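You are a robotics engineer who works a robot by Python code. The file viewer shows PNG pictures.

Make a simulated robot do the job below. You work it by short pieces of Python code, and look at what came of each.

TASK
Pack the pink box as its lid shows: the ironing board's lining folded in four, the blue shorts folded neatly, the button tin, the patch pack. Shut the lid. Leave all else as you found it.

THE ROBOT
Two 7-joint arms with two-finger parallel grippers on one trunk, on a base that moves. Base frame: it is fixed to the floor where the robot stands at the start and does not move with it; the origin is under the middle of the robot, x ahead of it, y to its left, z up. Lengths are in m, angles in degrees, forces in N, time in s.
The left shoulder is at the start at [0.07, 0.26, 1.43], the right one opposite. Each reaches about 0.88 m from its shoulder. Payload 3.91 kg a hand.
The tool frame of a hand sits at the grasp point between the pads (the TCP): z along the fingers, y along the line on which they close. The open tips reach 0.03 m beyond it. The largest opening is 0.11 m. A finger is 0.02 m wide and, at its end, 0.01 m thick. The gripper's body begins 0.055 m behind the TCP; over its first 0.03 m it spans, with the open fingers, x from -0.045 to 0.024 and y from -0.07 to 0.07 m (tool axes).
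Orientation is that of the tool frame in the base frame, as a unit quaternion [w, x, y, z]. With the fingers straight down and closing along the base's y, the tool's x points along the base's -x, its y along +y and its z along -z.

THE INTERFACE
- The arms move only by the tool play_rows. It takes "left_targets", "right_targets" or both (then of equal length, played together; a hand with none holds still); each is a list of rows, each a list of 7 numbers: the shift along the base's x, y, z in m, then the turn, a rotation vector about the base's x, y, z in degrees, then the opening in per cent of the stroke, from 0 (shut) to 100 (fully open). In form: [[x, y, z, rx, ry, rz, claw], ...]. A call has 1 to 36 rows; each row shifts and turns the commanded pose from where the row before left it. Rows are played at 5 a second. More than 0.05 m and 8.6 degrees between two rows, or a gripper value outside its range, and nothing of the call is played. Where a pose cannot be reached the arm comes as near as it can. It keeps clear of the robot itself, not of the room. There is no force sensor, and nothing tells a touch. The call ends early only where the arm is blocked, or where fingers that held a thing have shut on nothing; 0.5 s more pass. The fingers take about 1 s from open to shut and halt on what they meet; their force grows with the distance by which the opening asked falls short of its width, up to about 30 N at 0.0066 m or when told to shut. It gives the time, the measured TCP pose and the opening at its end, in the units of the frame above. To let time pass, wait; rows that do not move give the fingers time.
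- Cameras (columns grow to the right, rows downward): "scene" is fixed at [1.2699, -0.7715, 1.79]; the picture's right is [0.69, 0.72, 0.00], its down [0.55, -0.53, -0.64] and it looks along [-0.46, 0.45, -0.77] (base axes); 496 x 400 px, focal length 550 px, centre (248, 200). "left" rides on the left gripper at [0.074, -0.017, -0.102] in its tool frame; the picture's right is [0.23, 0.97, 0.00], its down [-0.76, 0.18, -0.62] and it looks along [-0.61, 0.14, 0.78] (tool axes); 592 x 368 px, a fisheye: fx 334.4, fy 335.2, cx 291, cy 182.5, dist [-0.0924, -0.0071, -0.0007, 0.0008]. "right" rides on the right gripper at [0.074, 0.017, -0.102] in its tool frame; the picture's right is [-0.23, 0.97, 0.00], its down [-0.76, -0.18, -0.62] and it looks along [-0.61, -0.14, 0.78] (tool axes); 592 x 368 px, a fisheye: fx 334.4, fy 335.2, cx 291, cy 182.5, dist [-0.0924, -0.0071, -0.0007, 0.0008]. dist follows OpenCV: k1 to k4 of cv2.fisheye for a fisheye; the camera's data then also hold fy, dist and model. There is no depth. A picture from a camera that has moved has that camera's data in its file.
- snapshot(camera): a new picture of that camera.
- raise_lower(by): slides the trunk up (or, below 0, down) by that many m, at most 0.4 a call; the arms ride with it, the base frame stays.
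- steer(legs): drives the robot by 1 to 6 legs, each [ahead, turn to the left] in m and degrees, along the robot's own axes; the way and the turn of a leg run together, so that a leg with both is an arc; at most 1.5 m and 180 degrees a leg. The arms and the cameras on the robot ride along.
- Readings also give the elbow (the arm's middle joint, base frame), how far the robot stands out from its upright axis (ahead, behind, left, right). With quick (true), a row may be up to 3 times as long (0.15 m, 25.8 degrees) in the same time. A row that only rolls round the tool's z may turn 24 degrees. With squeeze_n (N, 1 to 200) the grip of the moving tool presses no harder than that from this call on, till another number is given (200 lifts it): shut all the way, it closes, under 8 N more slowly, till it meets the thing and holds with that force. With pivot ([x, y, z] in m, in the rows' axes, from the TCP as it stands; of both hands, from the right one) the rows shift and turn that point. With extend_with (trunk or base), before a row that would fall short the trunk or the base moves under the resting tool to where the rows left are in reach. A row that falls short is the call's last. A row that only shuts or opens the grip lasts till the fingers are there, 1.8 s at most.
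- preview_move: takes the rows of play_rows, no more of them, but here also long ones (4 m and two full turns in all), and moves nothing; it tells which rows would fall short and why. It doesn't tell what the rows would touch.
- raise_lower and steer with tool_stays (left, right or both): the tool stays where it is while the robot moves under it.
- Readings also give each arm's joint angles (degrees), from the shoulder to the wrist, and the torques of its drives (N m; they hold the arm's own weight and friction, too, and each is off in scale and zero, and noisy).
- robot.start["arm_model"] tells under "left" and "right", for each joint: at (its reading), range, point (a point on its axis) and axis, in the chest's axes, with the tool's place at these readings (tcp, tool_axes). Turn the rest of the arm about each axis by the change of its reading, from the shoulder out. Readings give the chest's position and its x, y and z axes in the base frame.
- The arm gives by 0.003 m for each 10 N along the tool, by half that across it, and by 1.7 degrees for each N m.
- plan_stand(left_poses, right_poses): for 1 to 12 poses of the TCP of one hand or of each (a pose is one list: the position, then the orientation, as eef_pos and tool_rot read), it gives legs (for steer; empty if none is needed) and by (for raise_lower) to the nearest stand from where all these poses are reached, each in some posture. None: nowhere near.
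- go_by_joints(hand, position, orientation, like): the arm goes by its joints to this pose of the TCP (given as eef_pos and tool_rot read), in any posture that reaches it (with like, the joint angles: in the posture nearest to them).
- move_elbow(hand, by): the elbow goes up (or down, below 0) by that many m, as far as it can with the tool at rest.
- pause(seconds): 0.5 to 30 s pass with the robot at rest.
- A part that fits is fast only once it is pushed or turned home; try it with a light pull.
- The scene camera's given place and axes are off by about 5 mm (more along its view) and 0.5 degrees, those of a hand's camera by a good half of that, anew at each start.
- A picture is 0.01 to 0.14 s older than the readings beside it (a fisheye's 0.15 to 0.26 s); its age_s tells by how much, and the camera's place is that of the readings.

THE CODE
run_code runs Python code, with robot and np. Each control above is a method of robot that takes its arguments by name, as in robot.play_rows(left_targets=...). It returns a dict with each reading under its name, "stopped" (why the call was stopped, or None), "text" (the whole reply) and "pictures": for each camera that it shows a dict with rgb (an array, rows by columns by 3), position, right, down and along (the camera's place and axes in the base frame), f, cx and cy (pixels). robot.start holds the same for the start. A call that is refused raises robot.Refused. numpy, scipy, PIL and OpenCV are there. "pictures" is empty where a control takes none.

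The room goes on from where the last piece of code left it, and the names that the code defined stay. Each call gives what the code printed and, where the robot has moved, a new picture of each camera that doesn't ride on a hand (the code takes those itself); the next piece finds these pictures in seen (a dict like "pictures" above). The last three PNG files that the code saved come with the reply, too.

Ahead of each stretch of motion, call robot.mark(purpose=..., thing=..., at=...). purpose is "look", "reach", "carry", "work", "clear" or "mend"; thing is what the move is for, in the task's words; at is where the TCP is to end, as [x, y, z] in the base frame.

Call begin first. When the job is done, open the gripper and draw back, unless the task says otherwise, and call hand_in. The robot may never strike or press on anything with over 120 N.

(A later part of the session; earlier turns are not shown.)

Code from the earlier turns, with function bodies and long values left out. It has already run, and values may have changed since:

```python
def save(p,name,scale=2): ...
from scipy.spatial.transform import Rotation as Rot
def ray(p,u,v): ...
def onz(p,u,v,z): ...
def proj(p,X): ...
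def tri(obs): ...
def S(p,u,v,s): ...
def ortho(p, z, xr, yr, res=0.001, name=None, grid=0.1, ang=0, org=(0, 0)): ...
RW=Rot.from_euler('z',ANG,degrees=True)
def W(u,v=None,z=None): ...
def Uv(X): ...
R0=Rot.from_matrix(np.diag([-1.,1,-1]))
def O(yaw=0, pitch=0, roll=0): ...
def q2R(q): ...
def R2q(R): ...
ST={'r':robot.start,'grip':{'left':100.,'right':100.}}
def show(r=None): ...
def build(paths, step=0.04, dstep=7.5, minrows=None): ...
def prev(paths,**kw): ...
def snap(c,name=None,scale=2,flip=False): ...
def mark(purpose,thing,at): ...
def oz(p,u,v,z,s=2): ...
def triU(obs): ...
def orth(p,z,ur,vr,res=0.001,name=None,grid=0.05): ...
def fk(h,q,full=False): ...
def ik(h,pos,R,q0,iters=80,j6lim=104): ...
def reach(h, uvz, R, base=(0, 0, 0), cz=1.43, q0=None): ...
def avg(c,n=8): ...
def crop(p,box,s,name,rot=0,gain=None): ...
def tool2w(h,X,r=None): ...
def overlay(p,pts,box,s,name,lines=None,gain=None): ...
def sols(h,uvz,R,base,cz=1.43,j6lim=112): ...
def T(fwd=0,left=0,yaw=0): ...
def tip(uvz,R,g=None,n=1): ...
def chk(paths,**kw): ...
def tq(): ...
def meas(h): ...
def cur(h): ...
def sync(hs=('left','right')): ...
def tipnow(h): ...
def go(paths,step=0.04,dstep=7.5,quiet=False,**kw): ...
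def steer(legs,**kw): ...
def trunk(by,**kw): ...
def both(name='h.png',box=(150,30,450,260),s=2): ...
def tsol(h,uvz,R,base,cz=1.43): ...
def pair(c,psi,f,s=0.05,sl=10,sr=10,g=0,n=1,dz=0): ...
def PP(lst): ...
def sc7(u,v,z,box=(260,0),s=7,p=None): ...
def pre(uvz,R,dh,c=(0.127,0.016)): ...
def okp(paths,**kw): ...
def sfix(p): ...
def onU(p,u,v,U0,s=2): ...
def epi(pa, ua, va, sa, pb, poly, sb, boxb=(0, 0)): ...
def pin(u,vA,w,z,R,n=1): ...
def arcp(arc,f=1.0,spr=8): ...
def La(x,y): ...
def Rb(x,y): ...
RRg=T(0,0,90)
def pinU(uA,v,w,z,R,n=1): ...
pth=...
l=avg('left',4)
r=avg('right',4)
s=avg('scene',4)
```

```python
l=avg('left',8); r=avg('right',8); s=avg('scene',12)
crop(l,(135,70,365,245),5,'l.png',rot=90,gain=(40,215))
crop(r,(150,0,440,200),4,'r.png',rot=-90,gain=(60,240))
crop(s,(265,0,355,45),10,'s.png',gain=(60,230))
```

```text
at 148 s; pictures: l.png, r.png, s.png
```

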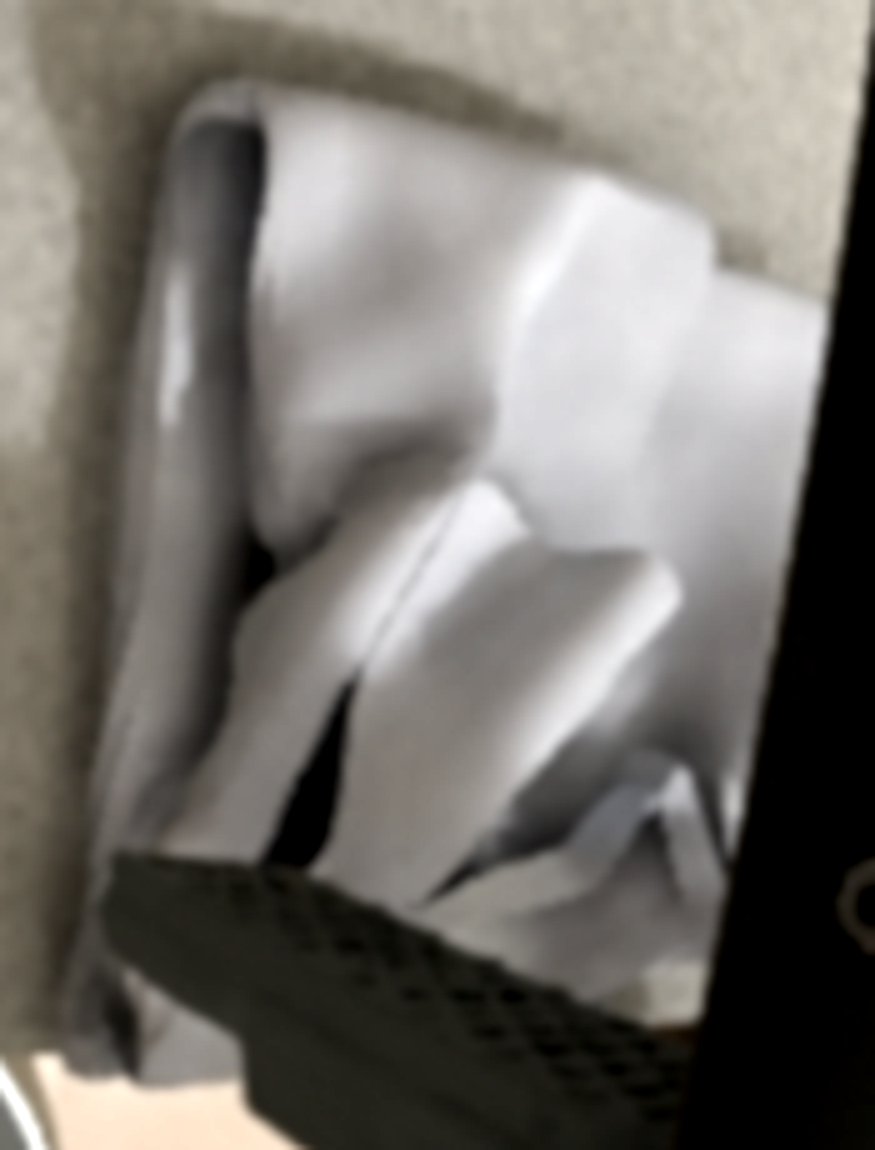

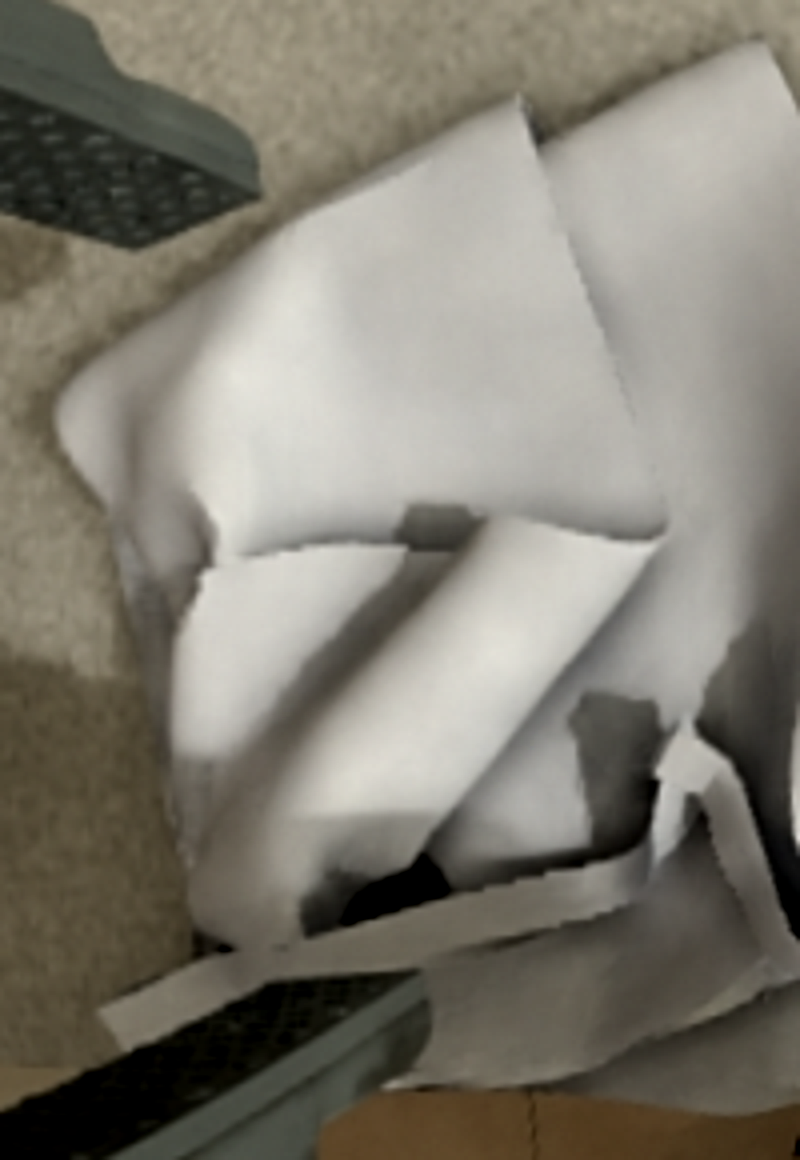

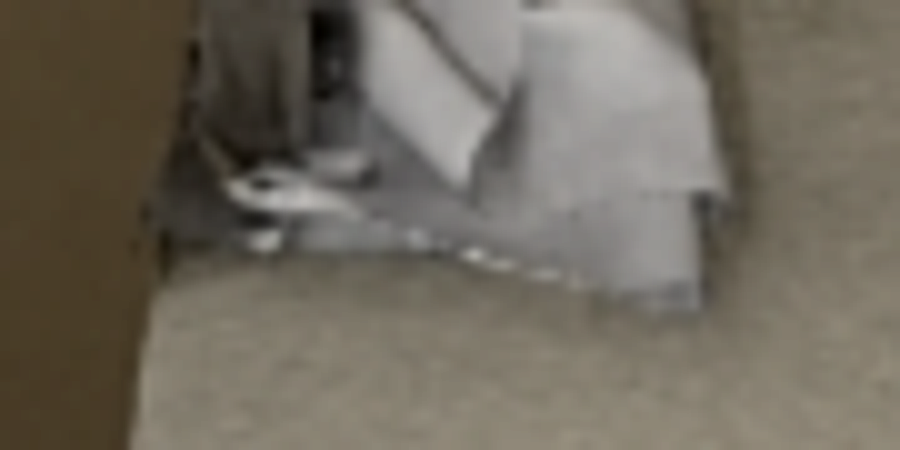

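```python
for R,lab in [(T(0,0,90),'0,0'),(T(0,6,90),'0,6'),(T(0,10,90),'0,10'),(T(3,8,90),'3,8'),(T(-2,8,90),'-2,8')]:
    p={'right':[pinU(0.512,0.060,0.032,0.925,R,2),pinU(0.512,0.057,0.032,0.880,R,2),pinU(0.512,0.057,0.109,0.880,R,8)]}
    print(lab,okp(p))
```

```text
0,0 (False, "right hand would fall short: row 4 (row 4: the arm would meet the robot's body; short by 0.021 m and 0.0 degrees; another posture of the arm reaches the last pose; with extend_with the robot looks for a place from which the rows are in reach)")
0,6 (False, "right hand would fall short: row 3 (row 3: the arm would meet the robot's body; short by 0.022 m and 0.0 degrees; another posture of the arm reaches the last pose; with extend_with the robot looks for a place from which the rows are in reach)")
0,10 (False, "right hand would fall short: row 3, 4 (row 3: the arm would meet the robot's body; short by 0.011 m and 0.0 degrees; another posture of the arm reaches the last pose; with extend_with the robot looks for a place from which the rows are in reach)")
3,8 (False, "right hand would fall short: row 3, 4 (row 3: the arm would meet the robot's body; short by 0.014 m and 0.0 degrees; another posture of the arm reaches the last pose; with extend_with the robot looks for a place from which the rows are in reach)")
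-2,8 (False, "right hand would fall short: row 3, 4 (row 3: the arm would meet the robot's body; short by 0.011 m and 0.0 degrees; another posture of the arm reaches the last pose; with extend_with the robot looks for a place from which the rows are in reach)")
at 148 s; pictures: scene
```

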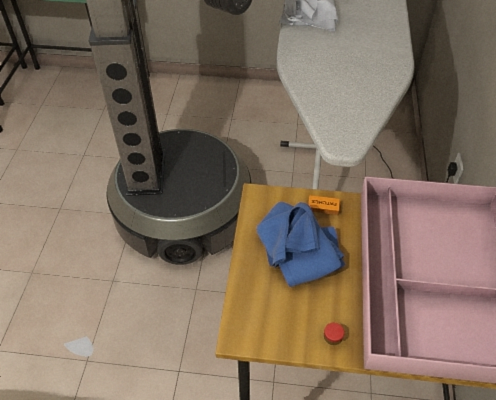

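```python
mark('mend','lining',(0.496,0.057,0.91))
r=robot.move_elbow(hand='right',by=0.2); ST['r']=r; print(r['text'][:300]); sync(); show()
for R,lab in [(T(0,0,90),'0,0'),(T(0,6,90),'0,6')]:
    p={'right':[pinU(0.512,0.060,0.032,0.925,R,2),pinU(0.512,0.057,0.032,0.880,R,2),pinU(0.512,0.057,0.109,0.880,R,8)]}
    print(lab,okp(p))
```

```text
time: 149.6
left_eef_pos: [0.2437, 0.4855, 0.9961]
left_tool_rot: [0.075, 0.426, 0.902, -0.004]
left_width: 0.0881
left_joint angles: [82.2, 22.1, -114.6, 96.3, -54.6, -9.4, 61.9]
left_joint torques: [20.07, 0.3, 6.38, 0.77, 0.59, 0.04, 0.24]
left_elbow: [0.019, 0.588, 1.368]
right_eef_pos: [0.3243,
t 149.6 stopped None base [0.0329 0.0009] 9.8 chest z 1.4295
  left UVz [0.4972 0.2187 0.9961] ypr [-90.4   8.    3.3] w 0.0881 j [82.2, 22.1, -114.6, 96.3, -54.6, -9.4, 61.9] elb [0.3894 0.441  1.368 ]
  right UVz [0.4872 0.0801 0.9902] ypr [90.5  8.1 -3.3] w 0.0881 j [30.2, -3.8, -62.1, 87.4, 76.6, -115.0, -92.6] elb [ 0.3369 -0.1606  1.112 ]
0,0 (False, "right hand would fall short: row 4 (row 4: the arm would meet the robot's body; short by 0.015 m and 0.0 degrees; another posture of the arm reaches the last pose; with extend_with the robot looks for a place from which the rows are in reach)")
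0,6 (False, "right hand would fall short: row 3, 4 (row 3: the arm would meet the robot's body; short by 0.007 m and 0.0 degrees; another posture of the arm reaches the last pose; with extend_with the robot looks for a place from which the rows are in reach)")
at 150 s; pictures: scene
```

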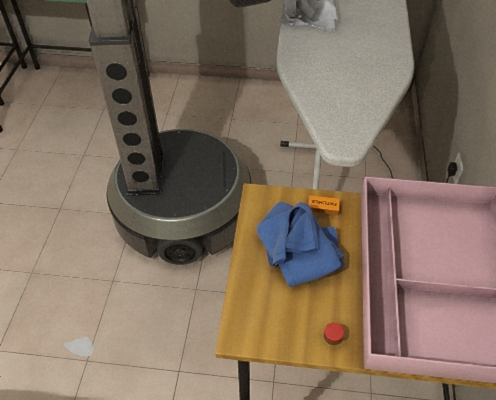

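```python
R=T(0,0,90)
pr=[pinU(0.512,0.060,0.032,0.925,R,2),pinU(0.512,0.057,0.032,0.880,R,2),pinU(0.512,0.057,0.109,0.880,R,8)]
for tl in [(0.499,0.30,0.966),(0.45,0.20,0.93)]:
    L=tip(tl,T(3,-8,-90),80,1)
    print(tl,okp({'left':[L,L,L],'right':pr}))
w=tip((0.496,0.057,0.88),R)
for x in sols('right',w[0],R,(0.033,0.001,9.8),1.43): print(x)
print(robot.start['arm_model']['right'])
```

```text
(0.499, 0.3, 0.966) (False, "right hand would fall short: row 5 (row 5: the arm would meet the robot's body; short by 0.015 m and 0.0 degrees; another posture of the arm reaches the last pose; with extend_with the robot looks for a place from which the rows are in reach)")
(0.45, 0.2, 0.93) (False, "right hand would fall short: row 4 (row 4: the arm would meet the robot's body; short by 0.015 m and 0.0 degrees; another posture of the arm reaches the last pose; with extend_with the robot looks for a place from which the rows are in reach)")
([16, -11, -21, 79, -27, -99, -30], [0.26, -0.14, 1.08])
([16, -11, -22, 79, -23, -99, -33], [0.26, -0.14, 1.08])
([16, -9, -31, 80, 6, -99, -54], [0.26, -0.15, 1.08])
([16, -11, -22, 79, -23, -99, -33], [0.26, -0.14, 1.08])
([17, -12, -19, 78, -34, -99, -25], [0.26, -0.13, 1.09])
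([18, -13, -14, 75, -51, -100, -12], [0.27, -0.13, 1.09])
([21, -14, -10, 71, -65, -100, 0], [0.28, -0.12, 1.1])
([20, -14, -11, 72, -64, -100, -1], [0.28, -0.12, 1.1])
{'at': [20.4, 3.99, 10.76, 81.55, -0.34, -102.32, -11.13], 'range': [[-66.0, 170.0], [-23.0, 147.0], [-147.0, 147.0], [2.0, 144.0], [-84.0, 84.0], [-115.0, 115.0], [-172.0, 172.0]], 'point': [[0.0698, -0.1876, 0.0001], [0.0698, -0.26, 0.0001], [0.1092, -0.2679, -0.106], [0.2298, -0.2921, -0.3427], [0.4585, -0.3386, -0.3234], [0.5328, -0.3532, -0.3068], [0.5328, -0.3532, -0.3618]], 'axis': [[0.0, -1.0, 0.0001], [-0.9372, 0.0, -0.3487], [0.3479, -0.0698, -0.9349], [-0.1988, -0.98, -0.0009], [0.2095, -0.0416, -0.9769], [-0.1932, -0.9812, 0.0004], [0.0001, -0.0004, -1.0]], 'slides': [False, False, False, False, False, False, False], 'tcp': [0.5328, -0.3533, -0.4968], 'tool_axes': [[-1.0, 0.0002, -0.0001], [0.0002, 1.0, -0.0004], [0.0001, -0.0004, -1.0]]}
at 150 s; pictures: scene
```

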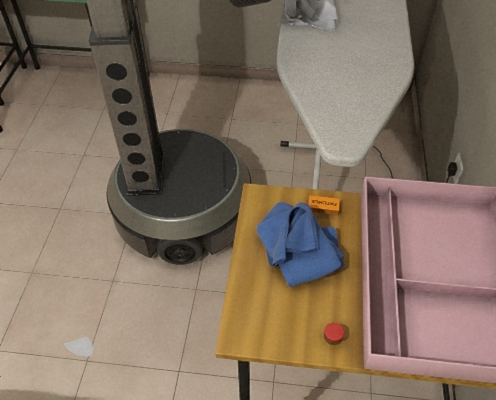

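```python
mark('reach','lining',(0.487,0.08,0.99))
r=steer([[0.0,9.0]],tool_stays='both'); show()
for R,lab in [(T(0,0,90),'0,0'),(T(0,6,90),'0,6')]:
    p={'right':[pinU(0.512,0.060,0.032,0.925,R,2),pinU(0.512,0.057,0.032,0.880,R,2),pinU(0.512,0.057,0.109,0.880,R,8)]}
    print(lab,okp(p))
```

```text
t 151.9 stopped None base [ 0.0332 -0.0018] 18.7 chest z 1.4297
  left UVz [0.4971 0.2169 0.9959] ypr [-90.6   7.9   3. ] w 0.0881 j [81.9, 9.8, -114.0, 85.3, -55.8, -4.1, 56.0] elb [0.3573 0.4209 1.364 ]
  right UVz [0.4868 0.0793 0.9903] ypr [90.5  8.  -3.3] w 0.0881 j [25.2, 5.4, -56.0, 99.4, 66.5, -115.1, -79.6] elb [ 0.3549 -0.1781  1.094 ]
t 151.9 stopped None base [ 0.0332 -0.0018] 18.7 chest z 1.4297
  left UVz [0.4971 0.2169 0.9959] ypr [-90.6   7.9   3. ] w 0.0881 j [81.9, 9.8, -114.0, 85.3, -55.8, -4.1, 56.0] elb [0.3573 0.4209 1.364 ]
  right UVz [0.4868 0.0793 0.9903] ypr [90.5  8.  -3.3] w 0.0881 j [25.2, 5.4, -56.0, 99.4, 66.5, -115.1, -79.6] elb [ 0.3549 -0.1781  1.094 ]
0,0 (True, 'every row is in reach')
0,6 (True, 'every row is in reach')
at 152 s; pictures: scene
```

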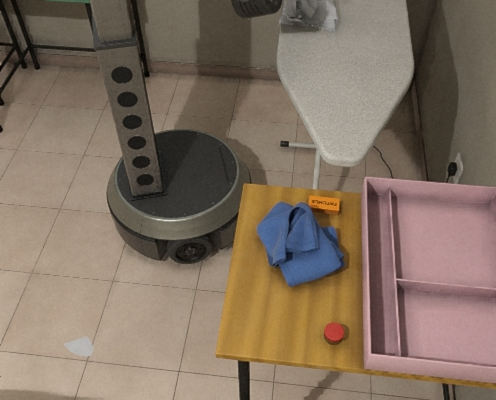

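```python
R=T(0,0,90)
mark('reach','lining',(0.496,0.058,0.945))
go({'right':[pinU(0.512,0.058,0.032,0.915,R,3)]})
r=avg('right',4); l=avg('left',4); save(r,'r.png',2); crop(l,(135,70,365,245),4,'l.png',rot=90,gain=(40,215))
```

```text
t 153.0 stopped None base [ 0.0332 -0.0018] 18.6 chest z 1.4299
  left UVz [0.4972 0.217  0.9958] ypr [-90.6   7.9   3. ] w 0.0881 j [81.9, 9.8, -114.0, 85.3, -55.8, -4.1, 56.0] elb [0.3573 0.4209 1.364 ]
  right UVz [0.4958 0.0577 0.9448] ypr [89.7  0.3 -0. ] w 0.0326 j [22.9, 3.4, -51.2, 89.6, 60.5, -112.8, -81.0] elb [ 0.3394 -0.1718  1.088 ]
  tips [0.4987 0.2129 0.9661] [0.4959 0.0578 0.9148] meas-cmd [array([ 0.1,  0.1, -0.1]), array([-0.2, -0.3, -0.2])]
at 153 s; pictures: scene, r.png, l.png
```

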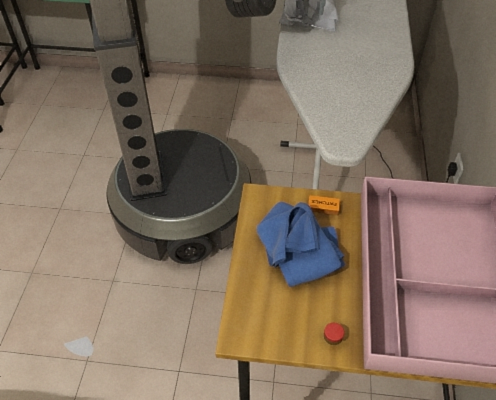

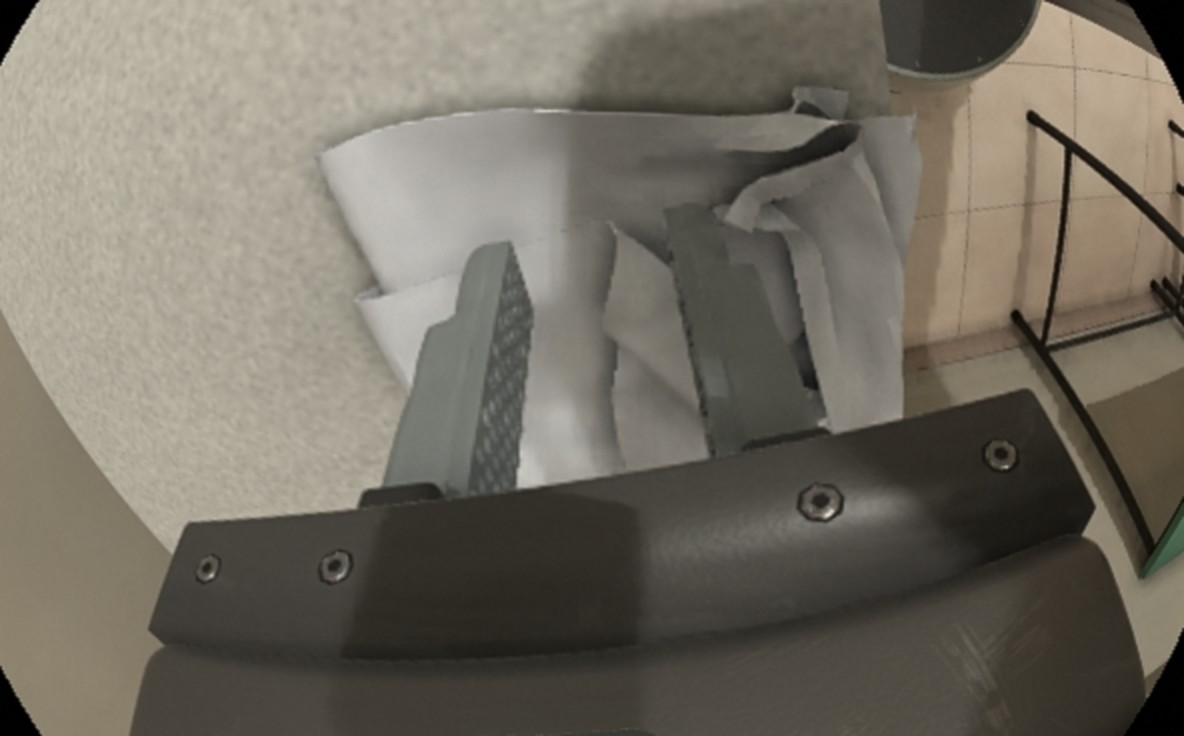

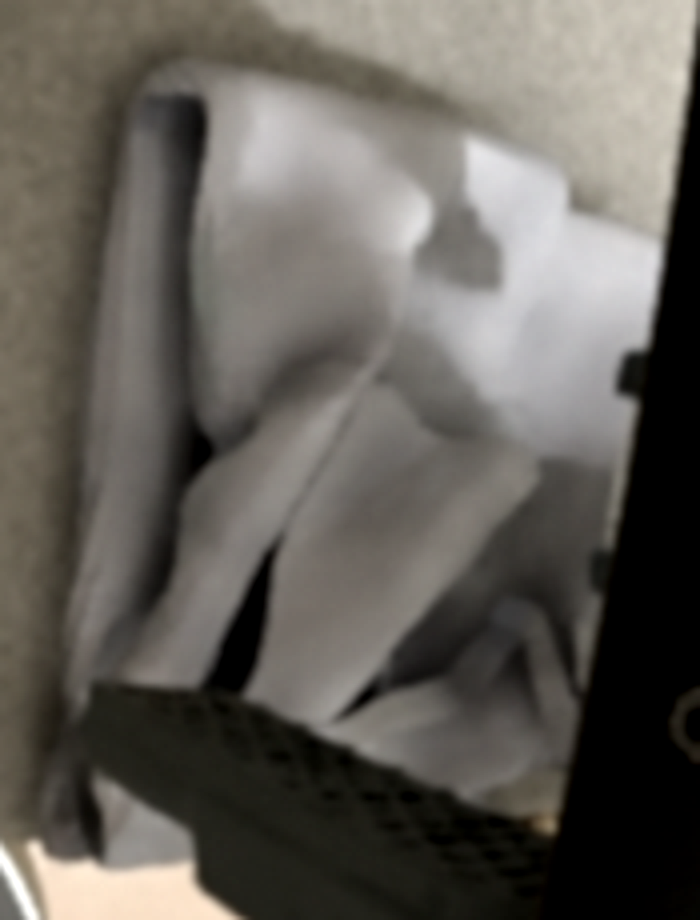

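```python
R=T(0,0,90)
mark('work','lining',(0.457,0.057,0.91))
go({'right':[pinU(0.512,0.057,0.032,0.8805,R,2),pinU(0.512,0.057,0.109,0.8805,R,9)]})
r=avg('right',4); l=avg('left',4); save(r,'r.png',2); crop(l,(135,70,365,245),4,'l.png',rot=90,gain=(40,215))
```

```text
t 155.5 stopped None base [ 0.0332 -0.0018] 18.6 chest z 1.4299
  left UVz [0.4969 0.2167 0.9959] ypr [-90.6   7.9   3. ] w 0.0881 j [81.9, 9.8, -114.0, 85.3, -55.8, -4.1, 56.0] elb [0.3573 0.4209 1.364 ]
  right UVz [0.4581 0.0569 0.9116] ypr [89.8  0.3 -0. ] w 0.1092 j [17.2, 2.4, -52.2, 89.9, 60.9, -107.3, -80.1] elb [ 0.3036 -0.1759  1.073 ]
  tips [0.4985 0.2125 0.9662] [0.4581 0.0571 0.8816] meas-cmd [array([-0.2, -0.2,  0. ]), array([ 0.6, -0.1,  1.1])]
at 156 s; pictures: scene, r.png, l.png
```

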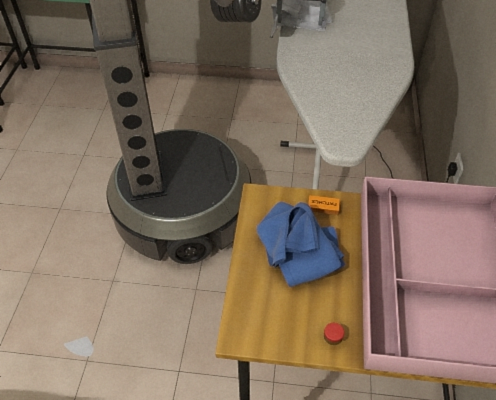

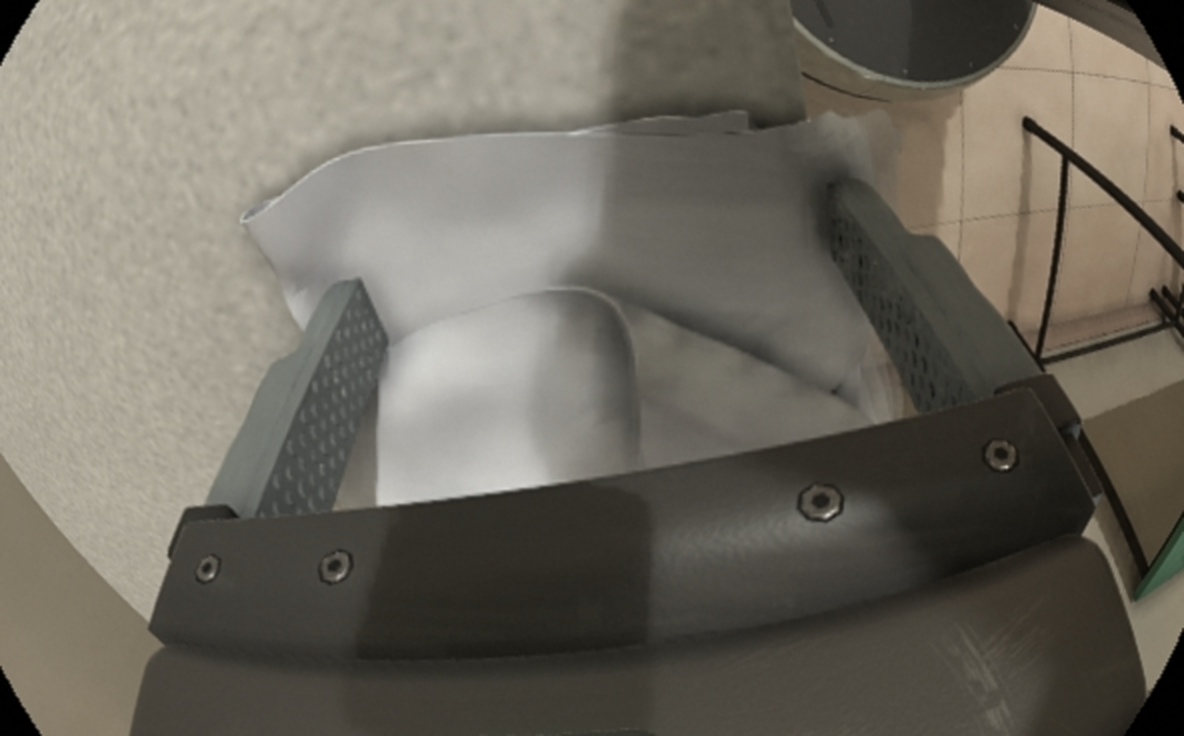

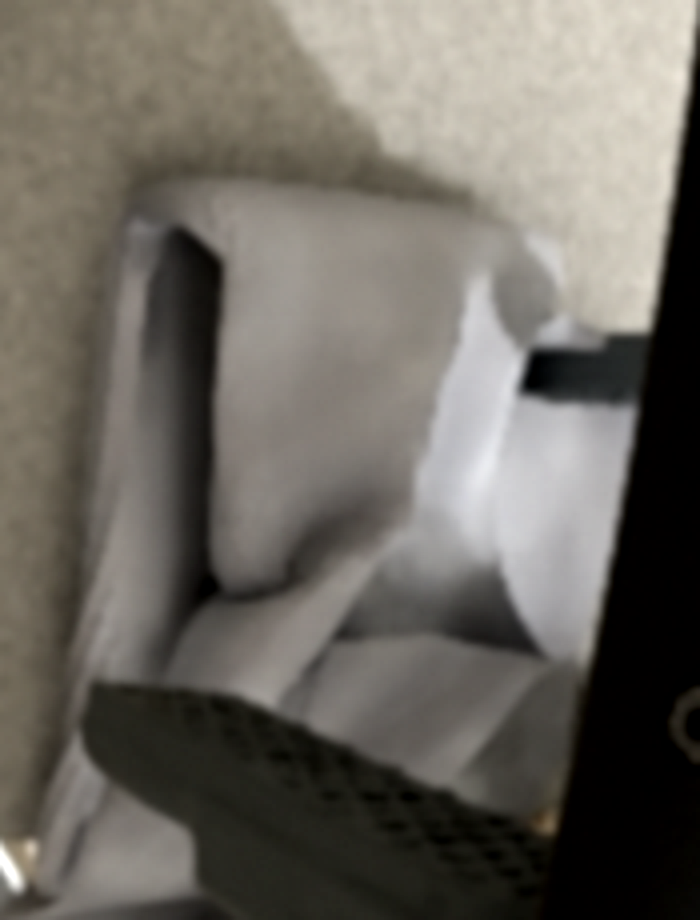

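```python
r=avg('right',4); l=avg('left',6); s=avg('scene',10); save(r,'r.png',2); save(l,'l.png',2); crop(s,(255,0,355,50),10,'s.png',gain=(40,230))
```

```text
at 157 s; pictures: r.png, l.png, s.png
```

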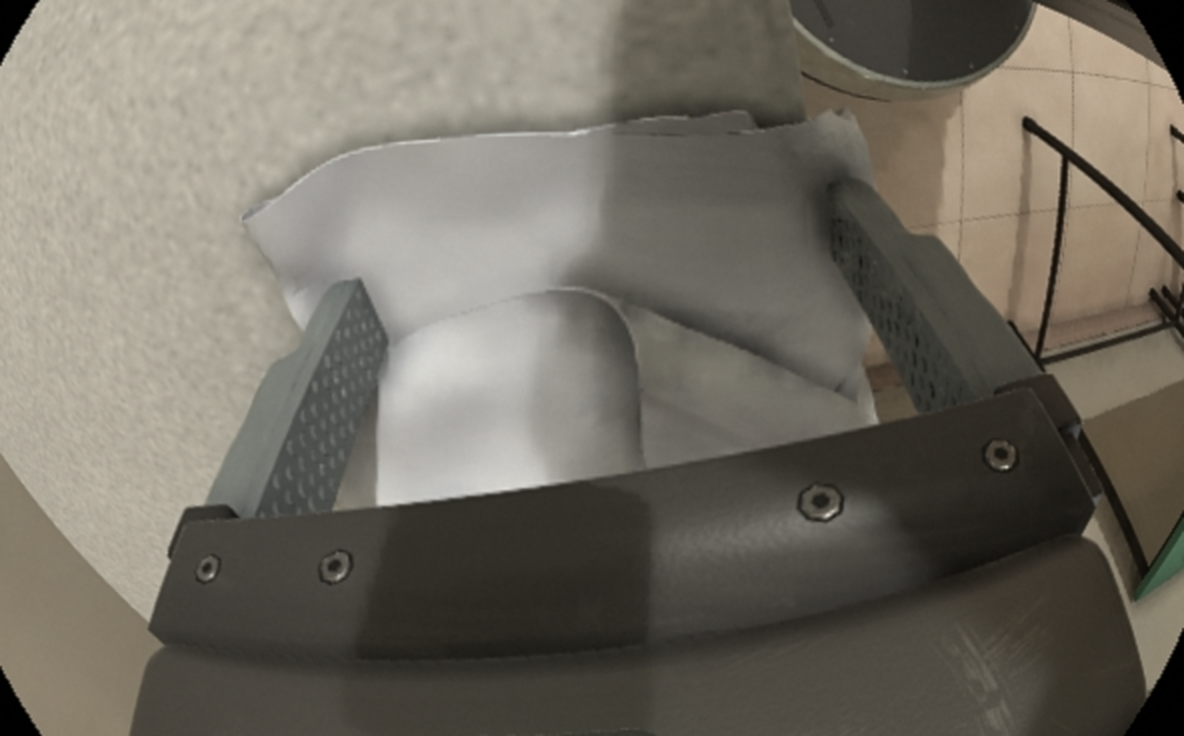

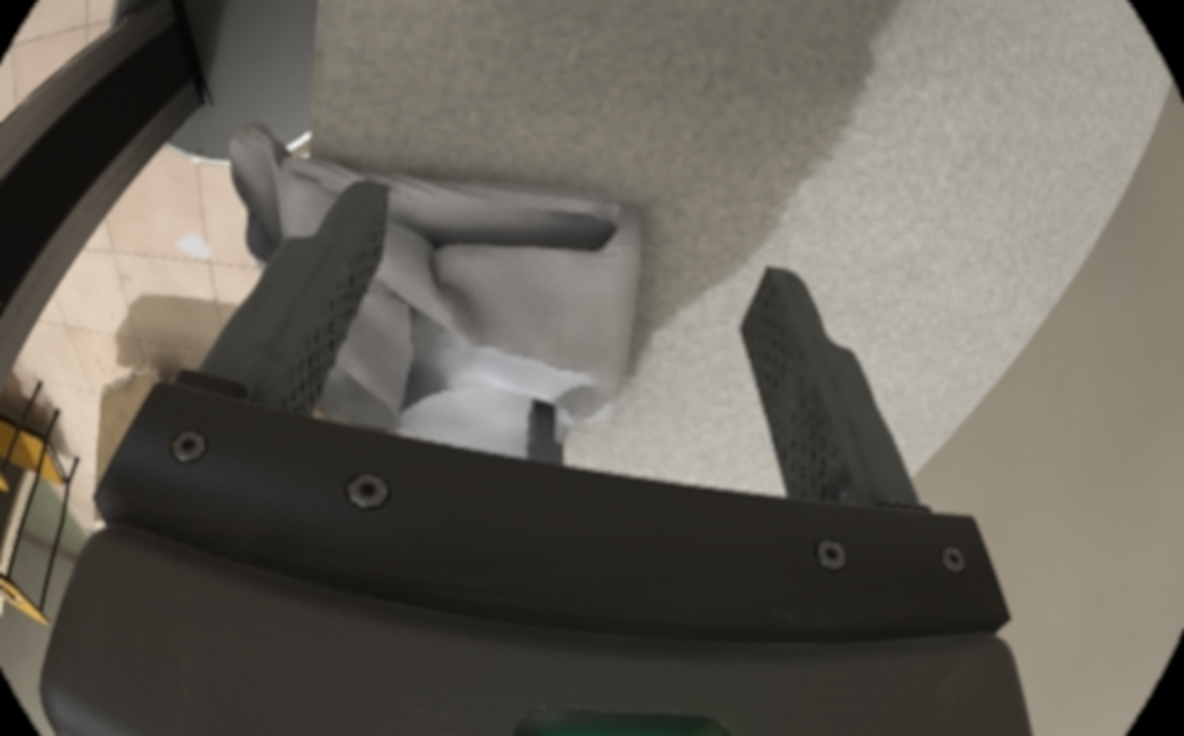

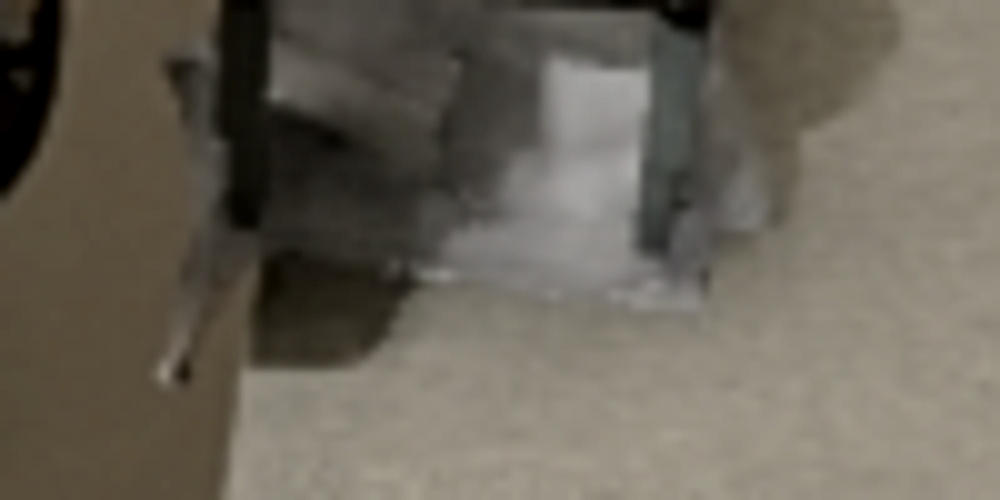

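```python
mark('reach','lining',(0.465,0.085,0.985))
p={'right':[tip((0.4575,0.057,0.905),T(0,0,90),None,2),tip((0.465,0.085,0.955),T(0,8,90),70,3)]}
if chk(p): go(p)
r=avg('right',4); l=avg('left',6); save(r,'r.png',2); save(l,'l.png',2)
```

```text
5 rows: every row is in reach
t 158.7 stopped None base [ 0.0332 -0.0018] 18.6 chest z 1.4293
  left UVz [0.4971 0.2167 0.9959] ypr [-90.6   7.9   3. ] w 0.0881 j [82.0, 9.8, -113.9, 85.4, -55.9, -4.1, 56.1] elb [0.3573 0.4209 1.364 ]
  right UVz [0.4654 0.0801 0.9853] ypr [89.7  8.   0.2] w 0.0773 j [21.3, 3.8, -51.9, 101.3, 58.9, -115.8, -75.0] elb [ 0.3314 -0.1768  1.083 ]
  tips [0.4986 0.2126 0.9662] [0.4653 0.0843 0.9556] meas-cmd [array([-0.1, -0.2,  0. ]), array([ 0.4, -0.7,  0.6])]
at 159 s; pictures: scene, r.png, l.png
```

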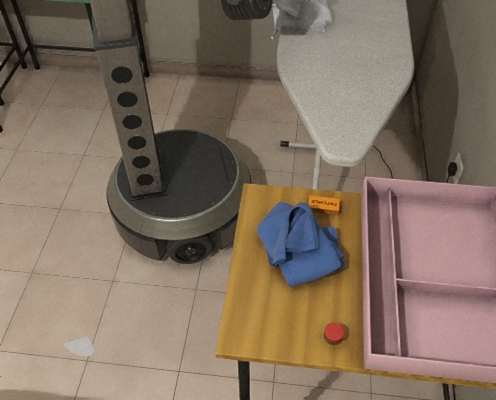

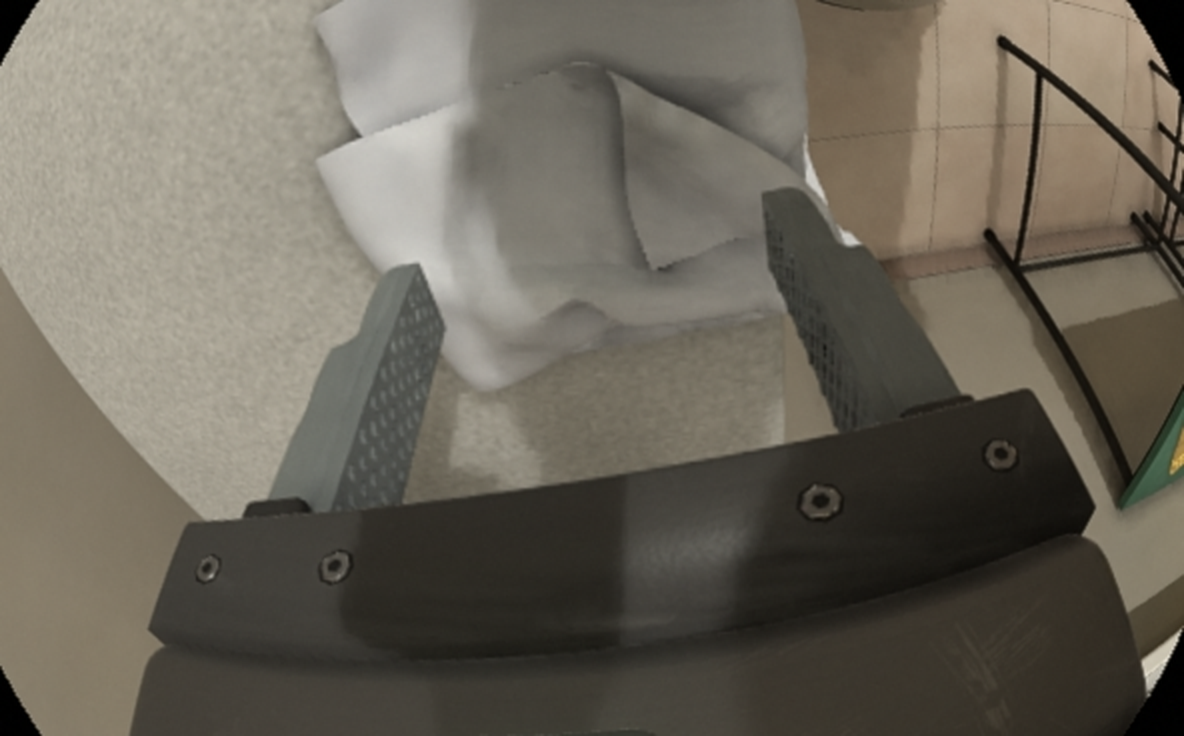

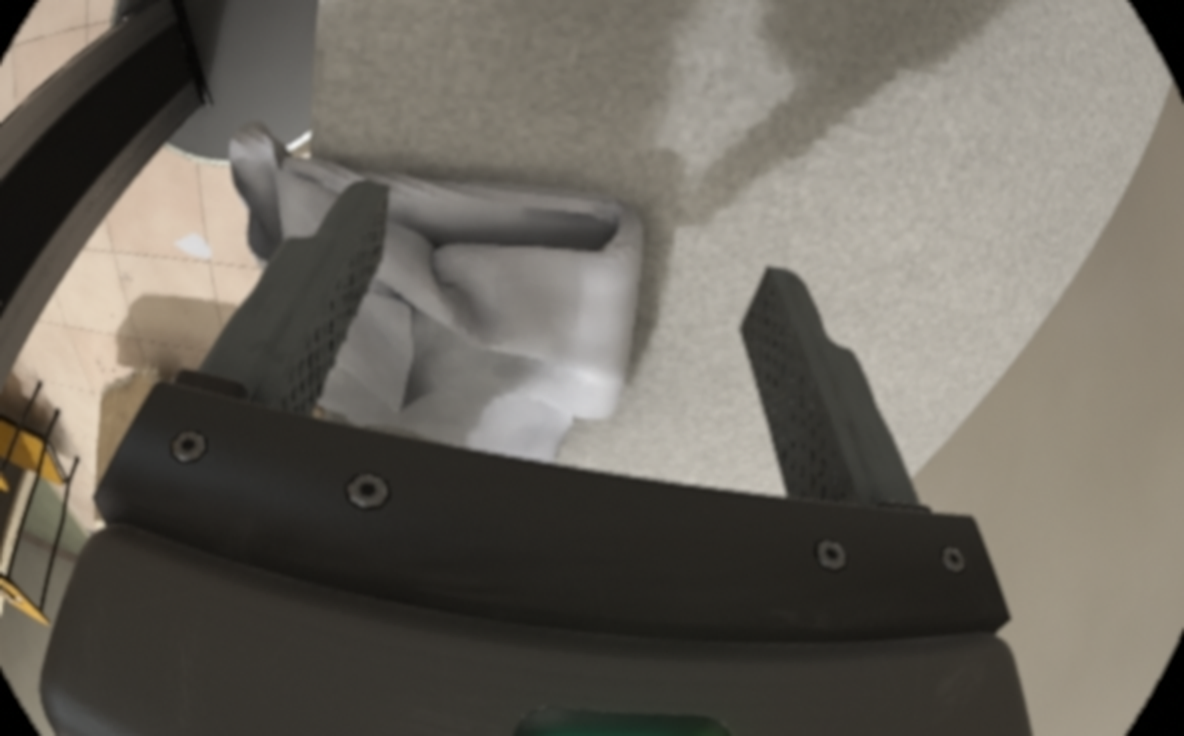

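```python
r=avg('right',8); l=avg('left',10)
crop(l,(110,55,330,235),5,'l.png',gain=(60,200)); crop(r,(150,0,440,200),4,'r.png',gain=(70,200))
for nm,(u,v) in dict(corner=(652,268),bend=(612,72),nearend=(830,200),edge2=(760,236)).items():
    print(nm,[(z,np.round(oz(r,u,v,z),3).tolist(),np.round(proj(l,W(oz(r,u,v,z)))*5-np.array([110,55])*5).tolist()) for z in (0.885,0.895,0.905,0.915,0.925)])
```

```text
corner [(0.885, [0.452, 0.146, 0.885], [497.0, 341.0]), (0.895, [0.451, 0.138, 0.895], [482.0, 421.0]), (0.905, [0.451, 0.13, 0.905], [467.0, 504.0]), (0.915, [0.451, 0.122, 0.915], [454.0, 588.0]), (0.925, [0.451, 0.114, 0.925], [441.0, 673.0])]
bend [(0.885, [0.45, 0.067, 0.885], [466.0, 677.0]), (0.895, [0.45, 0.063, 0.895], [457.0, 731.0]), (0.905, [0.45, 0.059, 0.905], [449.0, 787.0]), (0.915, [0.45, 0.056, 0.915], [440.0, 843.0]), (0.925, [0.45, 0.052, 0.925], [432.0, 901.0])]
nearend [(0.885, [0.382, 0.13, 0.885], [99.0, 374.0]), (0.895, [0.386, 0.122, 0.895], [101.0, 448.0]), (0.905, [0.389, 0.115, 0.905], [105.0, 523.0]), (0.915, [0.393, 0.108, 0.915], [111.0, 601.0]), (0.925, [0.396, 0.101, 0.925], [118.0, 679.0])]
edge2 [(0.885, [0.41, 0.141, 0.885], [247.0, 338.0]), (0.895, [0.412, 0.133, 0.895], [243.0, 417.0]), (0.905, [0.414, 0.125, 0.905], [240.0, 497.0]), (0.915, [0.416, 0.118, 0.915], [238.0, 579.0]), (0.925, [0.418, 0.11, 0.925], [238.0, 662.0])]
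at 159 s; pictures: l.png, r.png
```

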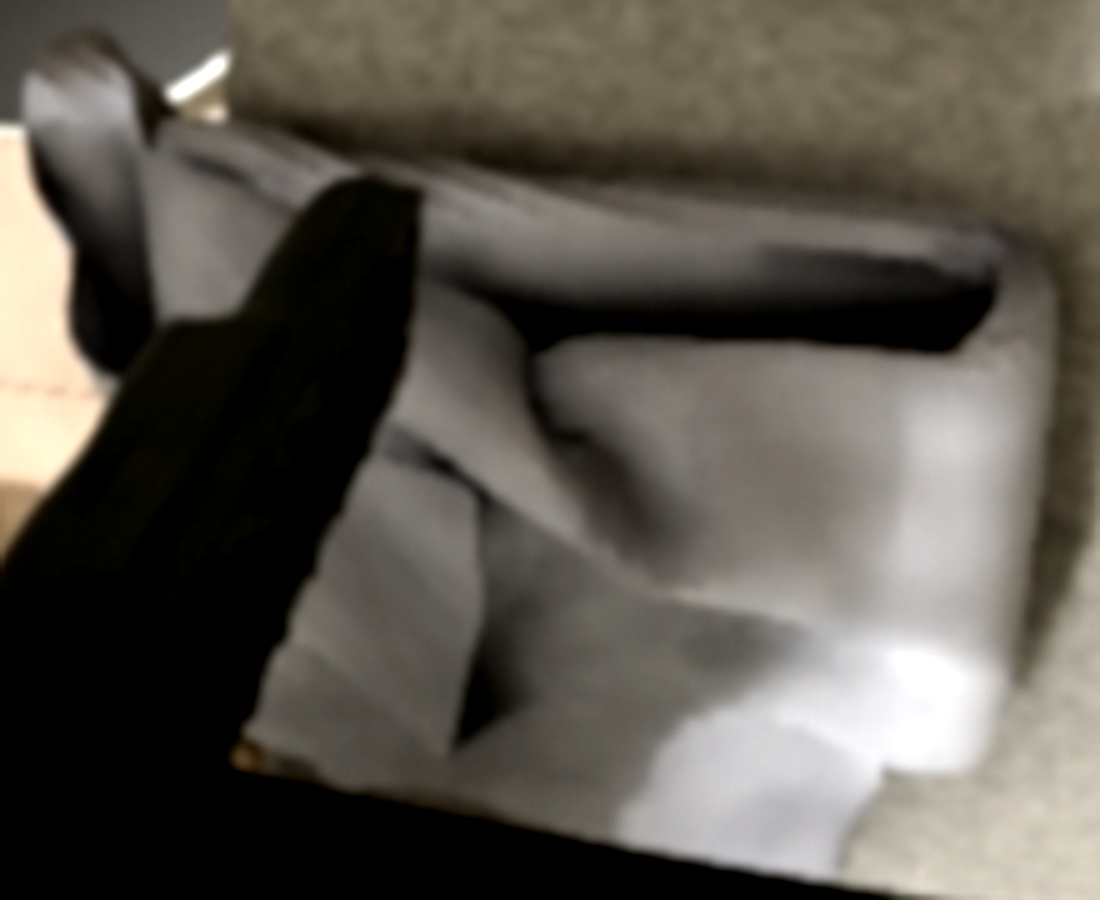

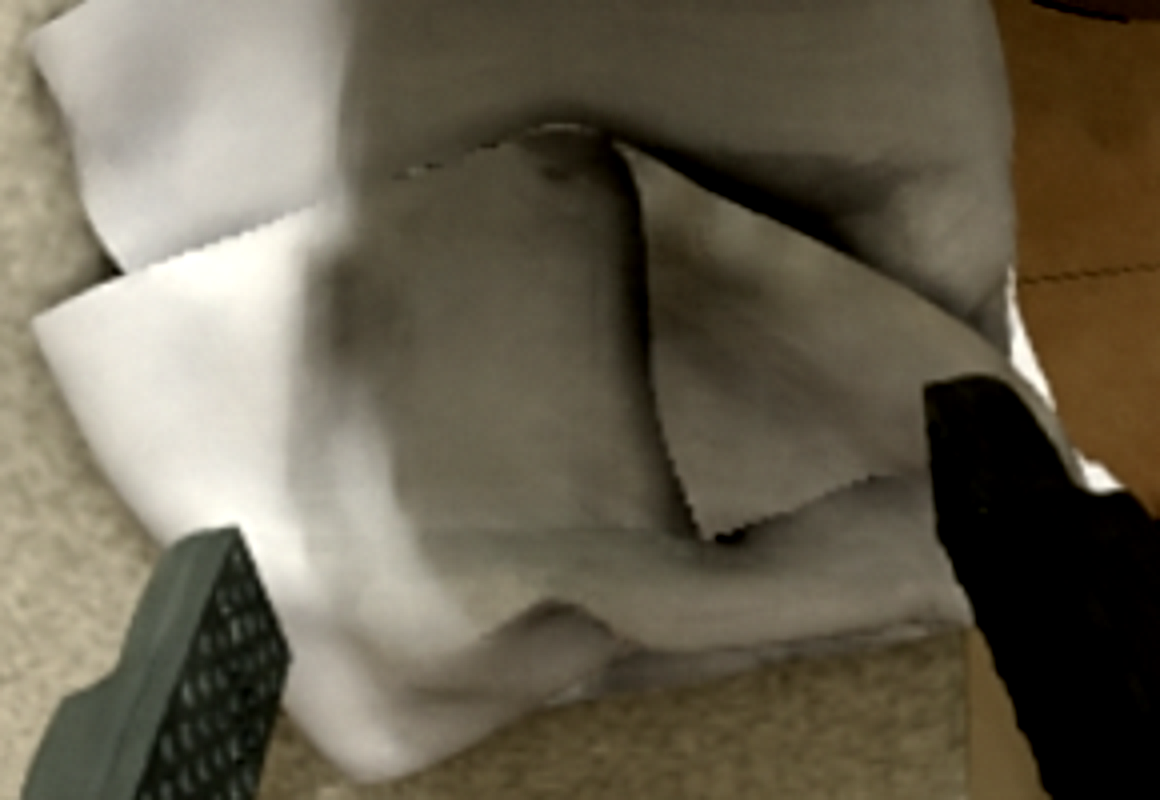

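```python
def swp(P,ang,w,h,zp,flip=False,n=1,lean=0):
    """pin finger's inner face at P(u,v), other finger at distance w in direction ang (deg from +U), h higher"""
    d=np.array([np.cos(np.radians(ang)),np.sin(np.radians(ang)),0]); 
    yaw=ang+90 if not flip else ang-90      # not flip: +y finger pins
    th=np.arcsin(h/(w+0.01)); ax=np.cross(d,[0,0,1.])
    Rt=Rot.from_rotvec(ax*th)*Rot.from_rotvec(d*np.radians(lean))
    R=RW*Rt*Rot.from_euler('z',yaw,degrees=True)*R0
    c=np.array([P[0],P[1],zp])+Rt.apply(d)*(w/2)+[0,0,0.01*np.sin(th)]
    return tip(c,R,w/0.11*100,n)
w=swp((0.492,0.155),-141.5,0.03,0.003,0.879); print(w[0],np.round(Uv(w[1].apply([0,1,0])),3),np.round(Uv(w[1].apply([0,0,1])),3),np.round(Uv(w[1].apply([1,0,0])),3))
P=(0.492,0.155); A=-141.5
Rr=tip((0.47,-0.01,0.945),T(0,10,90),60,3)
p={'left':[tip((0.485,0.18,0.955),T(2,-4,-70),45,2),swp(P,A,0.028,0.003,0.925,n=2)],'right':[tip((0.467,0.02,0.95),T(0,10,90),60,2),Rr]}
mark('reach','lining',(0.48,0.146,0.955))
if chk(p): 
    go(p)
    r=avg('right',4); l=avg('left',6); save(r,'r.png',2); save(l,'l.png',2)
```

```text
[0.4821 0.1471 0.9108] [ 0.78   0.621 -0.075] [-0.059 -0.047 -0.997] [-0.623  0.783 -0.   ]
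6 rows: every row is in reach
t 161.2 stopped None base [ 0.0332 -0.0018] 18.6 chest z 1.4298
  left UVz [0.4829 0.1478 0.9564] ypr [-51.5   0.   -4.5] w 0.0278 j [73.3, -3.1, -108.3, 70.6, -67.8, -5.6, 94.1] elb [0.3711 0.3341 1.313 ]
  right UVz [ 0.4711 -0.0153  0.9748] ypr [89.9 10.   0.1] w 0.0659 j [10.8, 11.0, -38.7, 111.9, 55.9, -115.2, -84.2] elb [ 0.2896 -0.2461  1.066 ]
  tips [0.481  0.1464 0.9265] [ 0.471  -0.0101  0.9453] meas-cmd [array([-0.1,  0.1, -0.4]), array([ 1.1, -0.1,  0.3])]
at 161 s; pictures: scene, r.png, l.png
```

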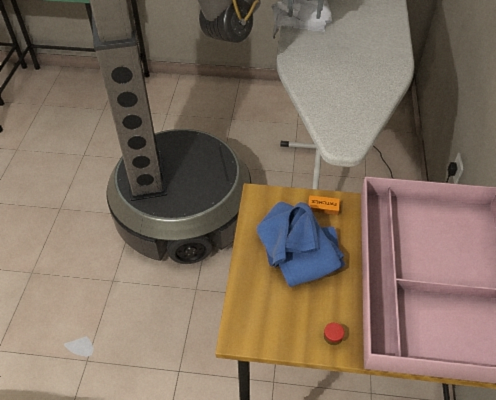

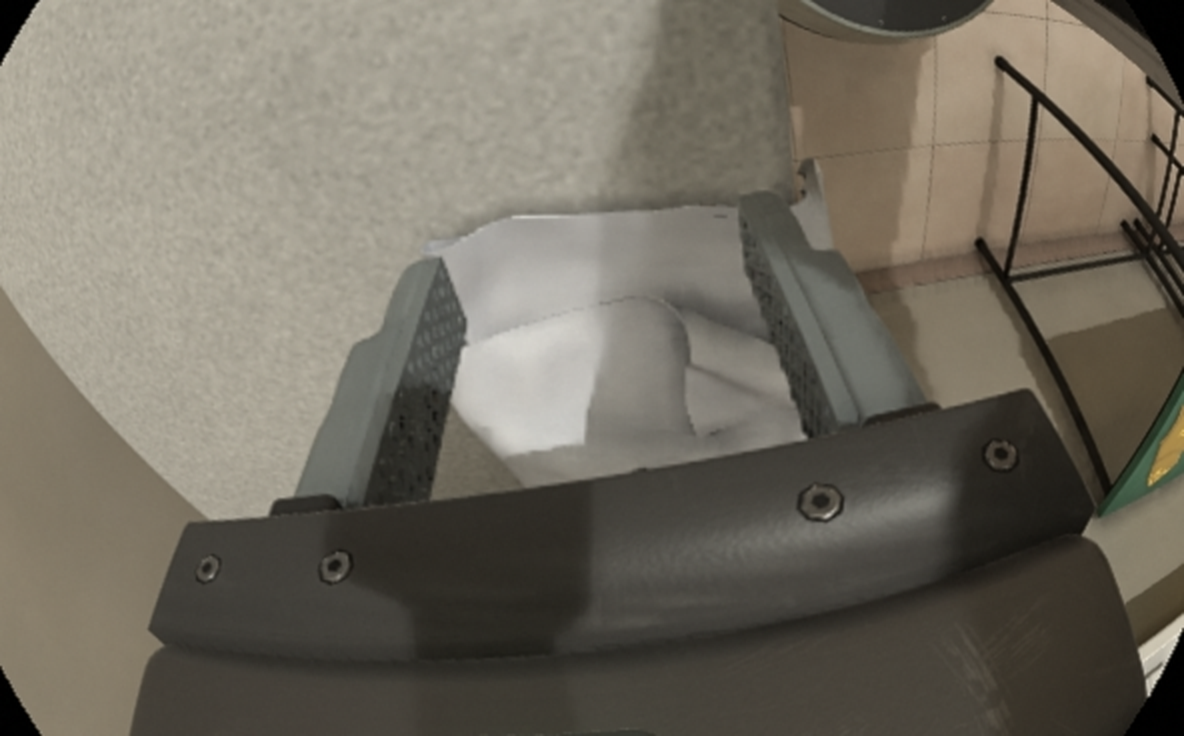

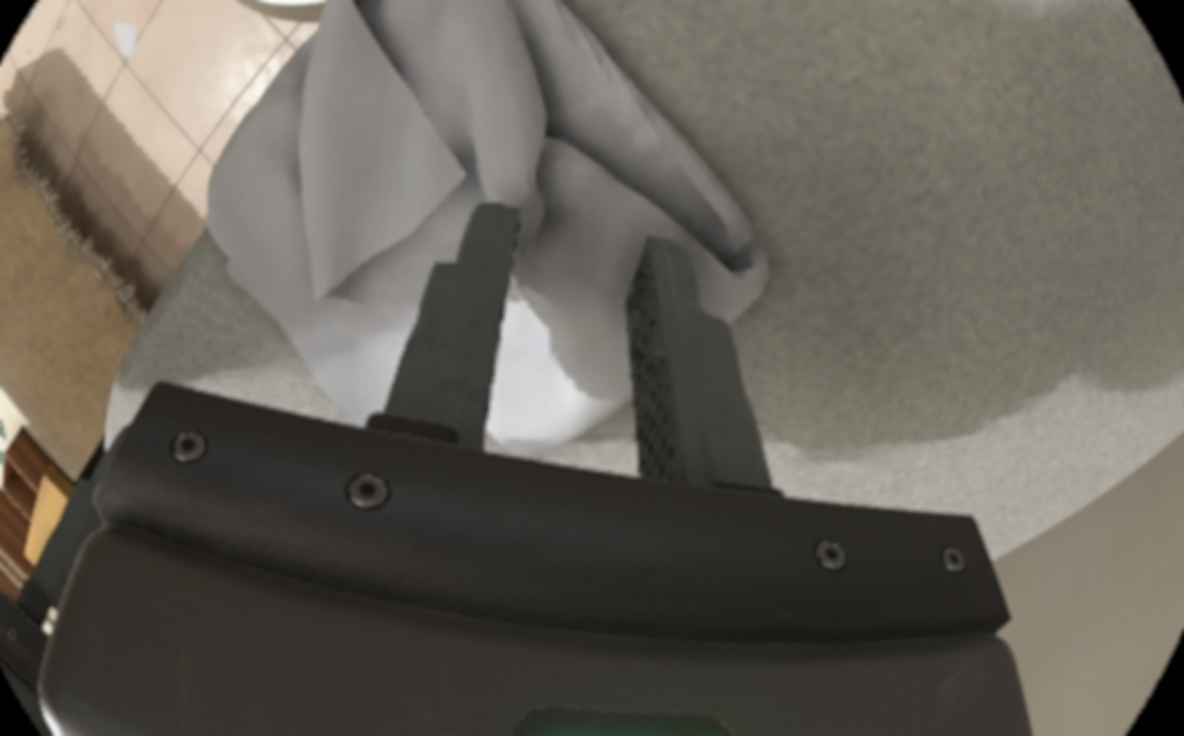

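```python
mark('work','lining',(0.481,0.146,0.91))
go({'left':[swp(P,A,0.028,0.003,0.879,n=3)]})
r=avg('right',4); l=avg('left',6); save(r,'r.png',2); save(l,'l.png',2)
```

```text
t 162.3 stopped None base [ 0.0332 -0.0018] 18.6 chest z 1.43
  left UVz [0.4831 0.1477 0.9141] ypr [-51.5   0.1  -4.3] w 0.0278 j [69.0, -5.1, -110.9, 62.6, -63.9, -5.9, 88.9] elb [0.3634 0.3185 1.286 ]
  right UVz [ 0.4696 -0.0158  0.9751] ypr [89.9 10.   0. ] w 0.0659 j [10.8, 11.0, -38.7, 111.8, 55.9, -115.2, -84.2] elb [ 0.2896 -0.2461  1.066 ]
  tips [0.4814 0.1463 0.8842] [ 0.4696 -0.0106  0.9456] meas-cmd [array([ 0.2, -0.1,  3.3]), array([-0.4, -0.6,  0.6])]
at 162 s; pictures: scene, r.png, l.png
```

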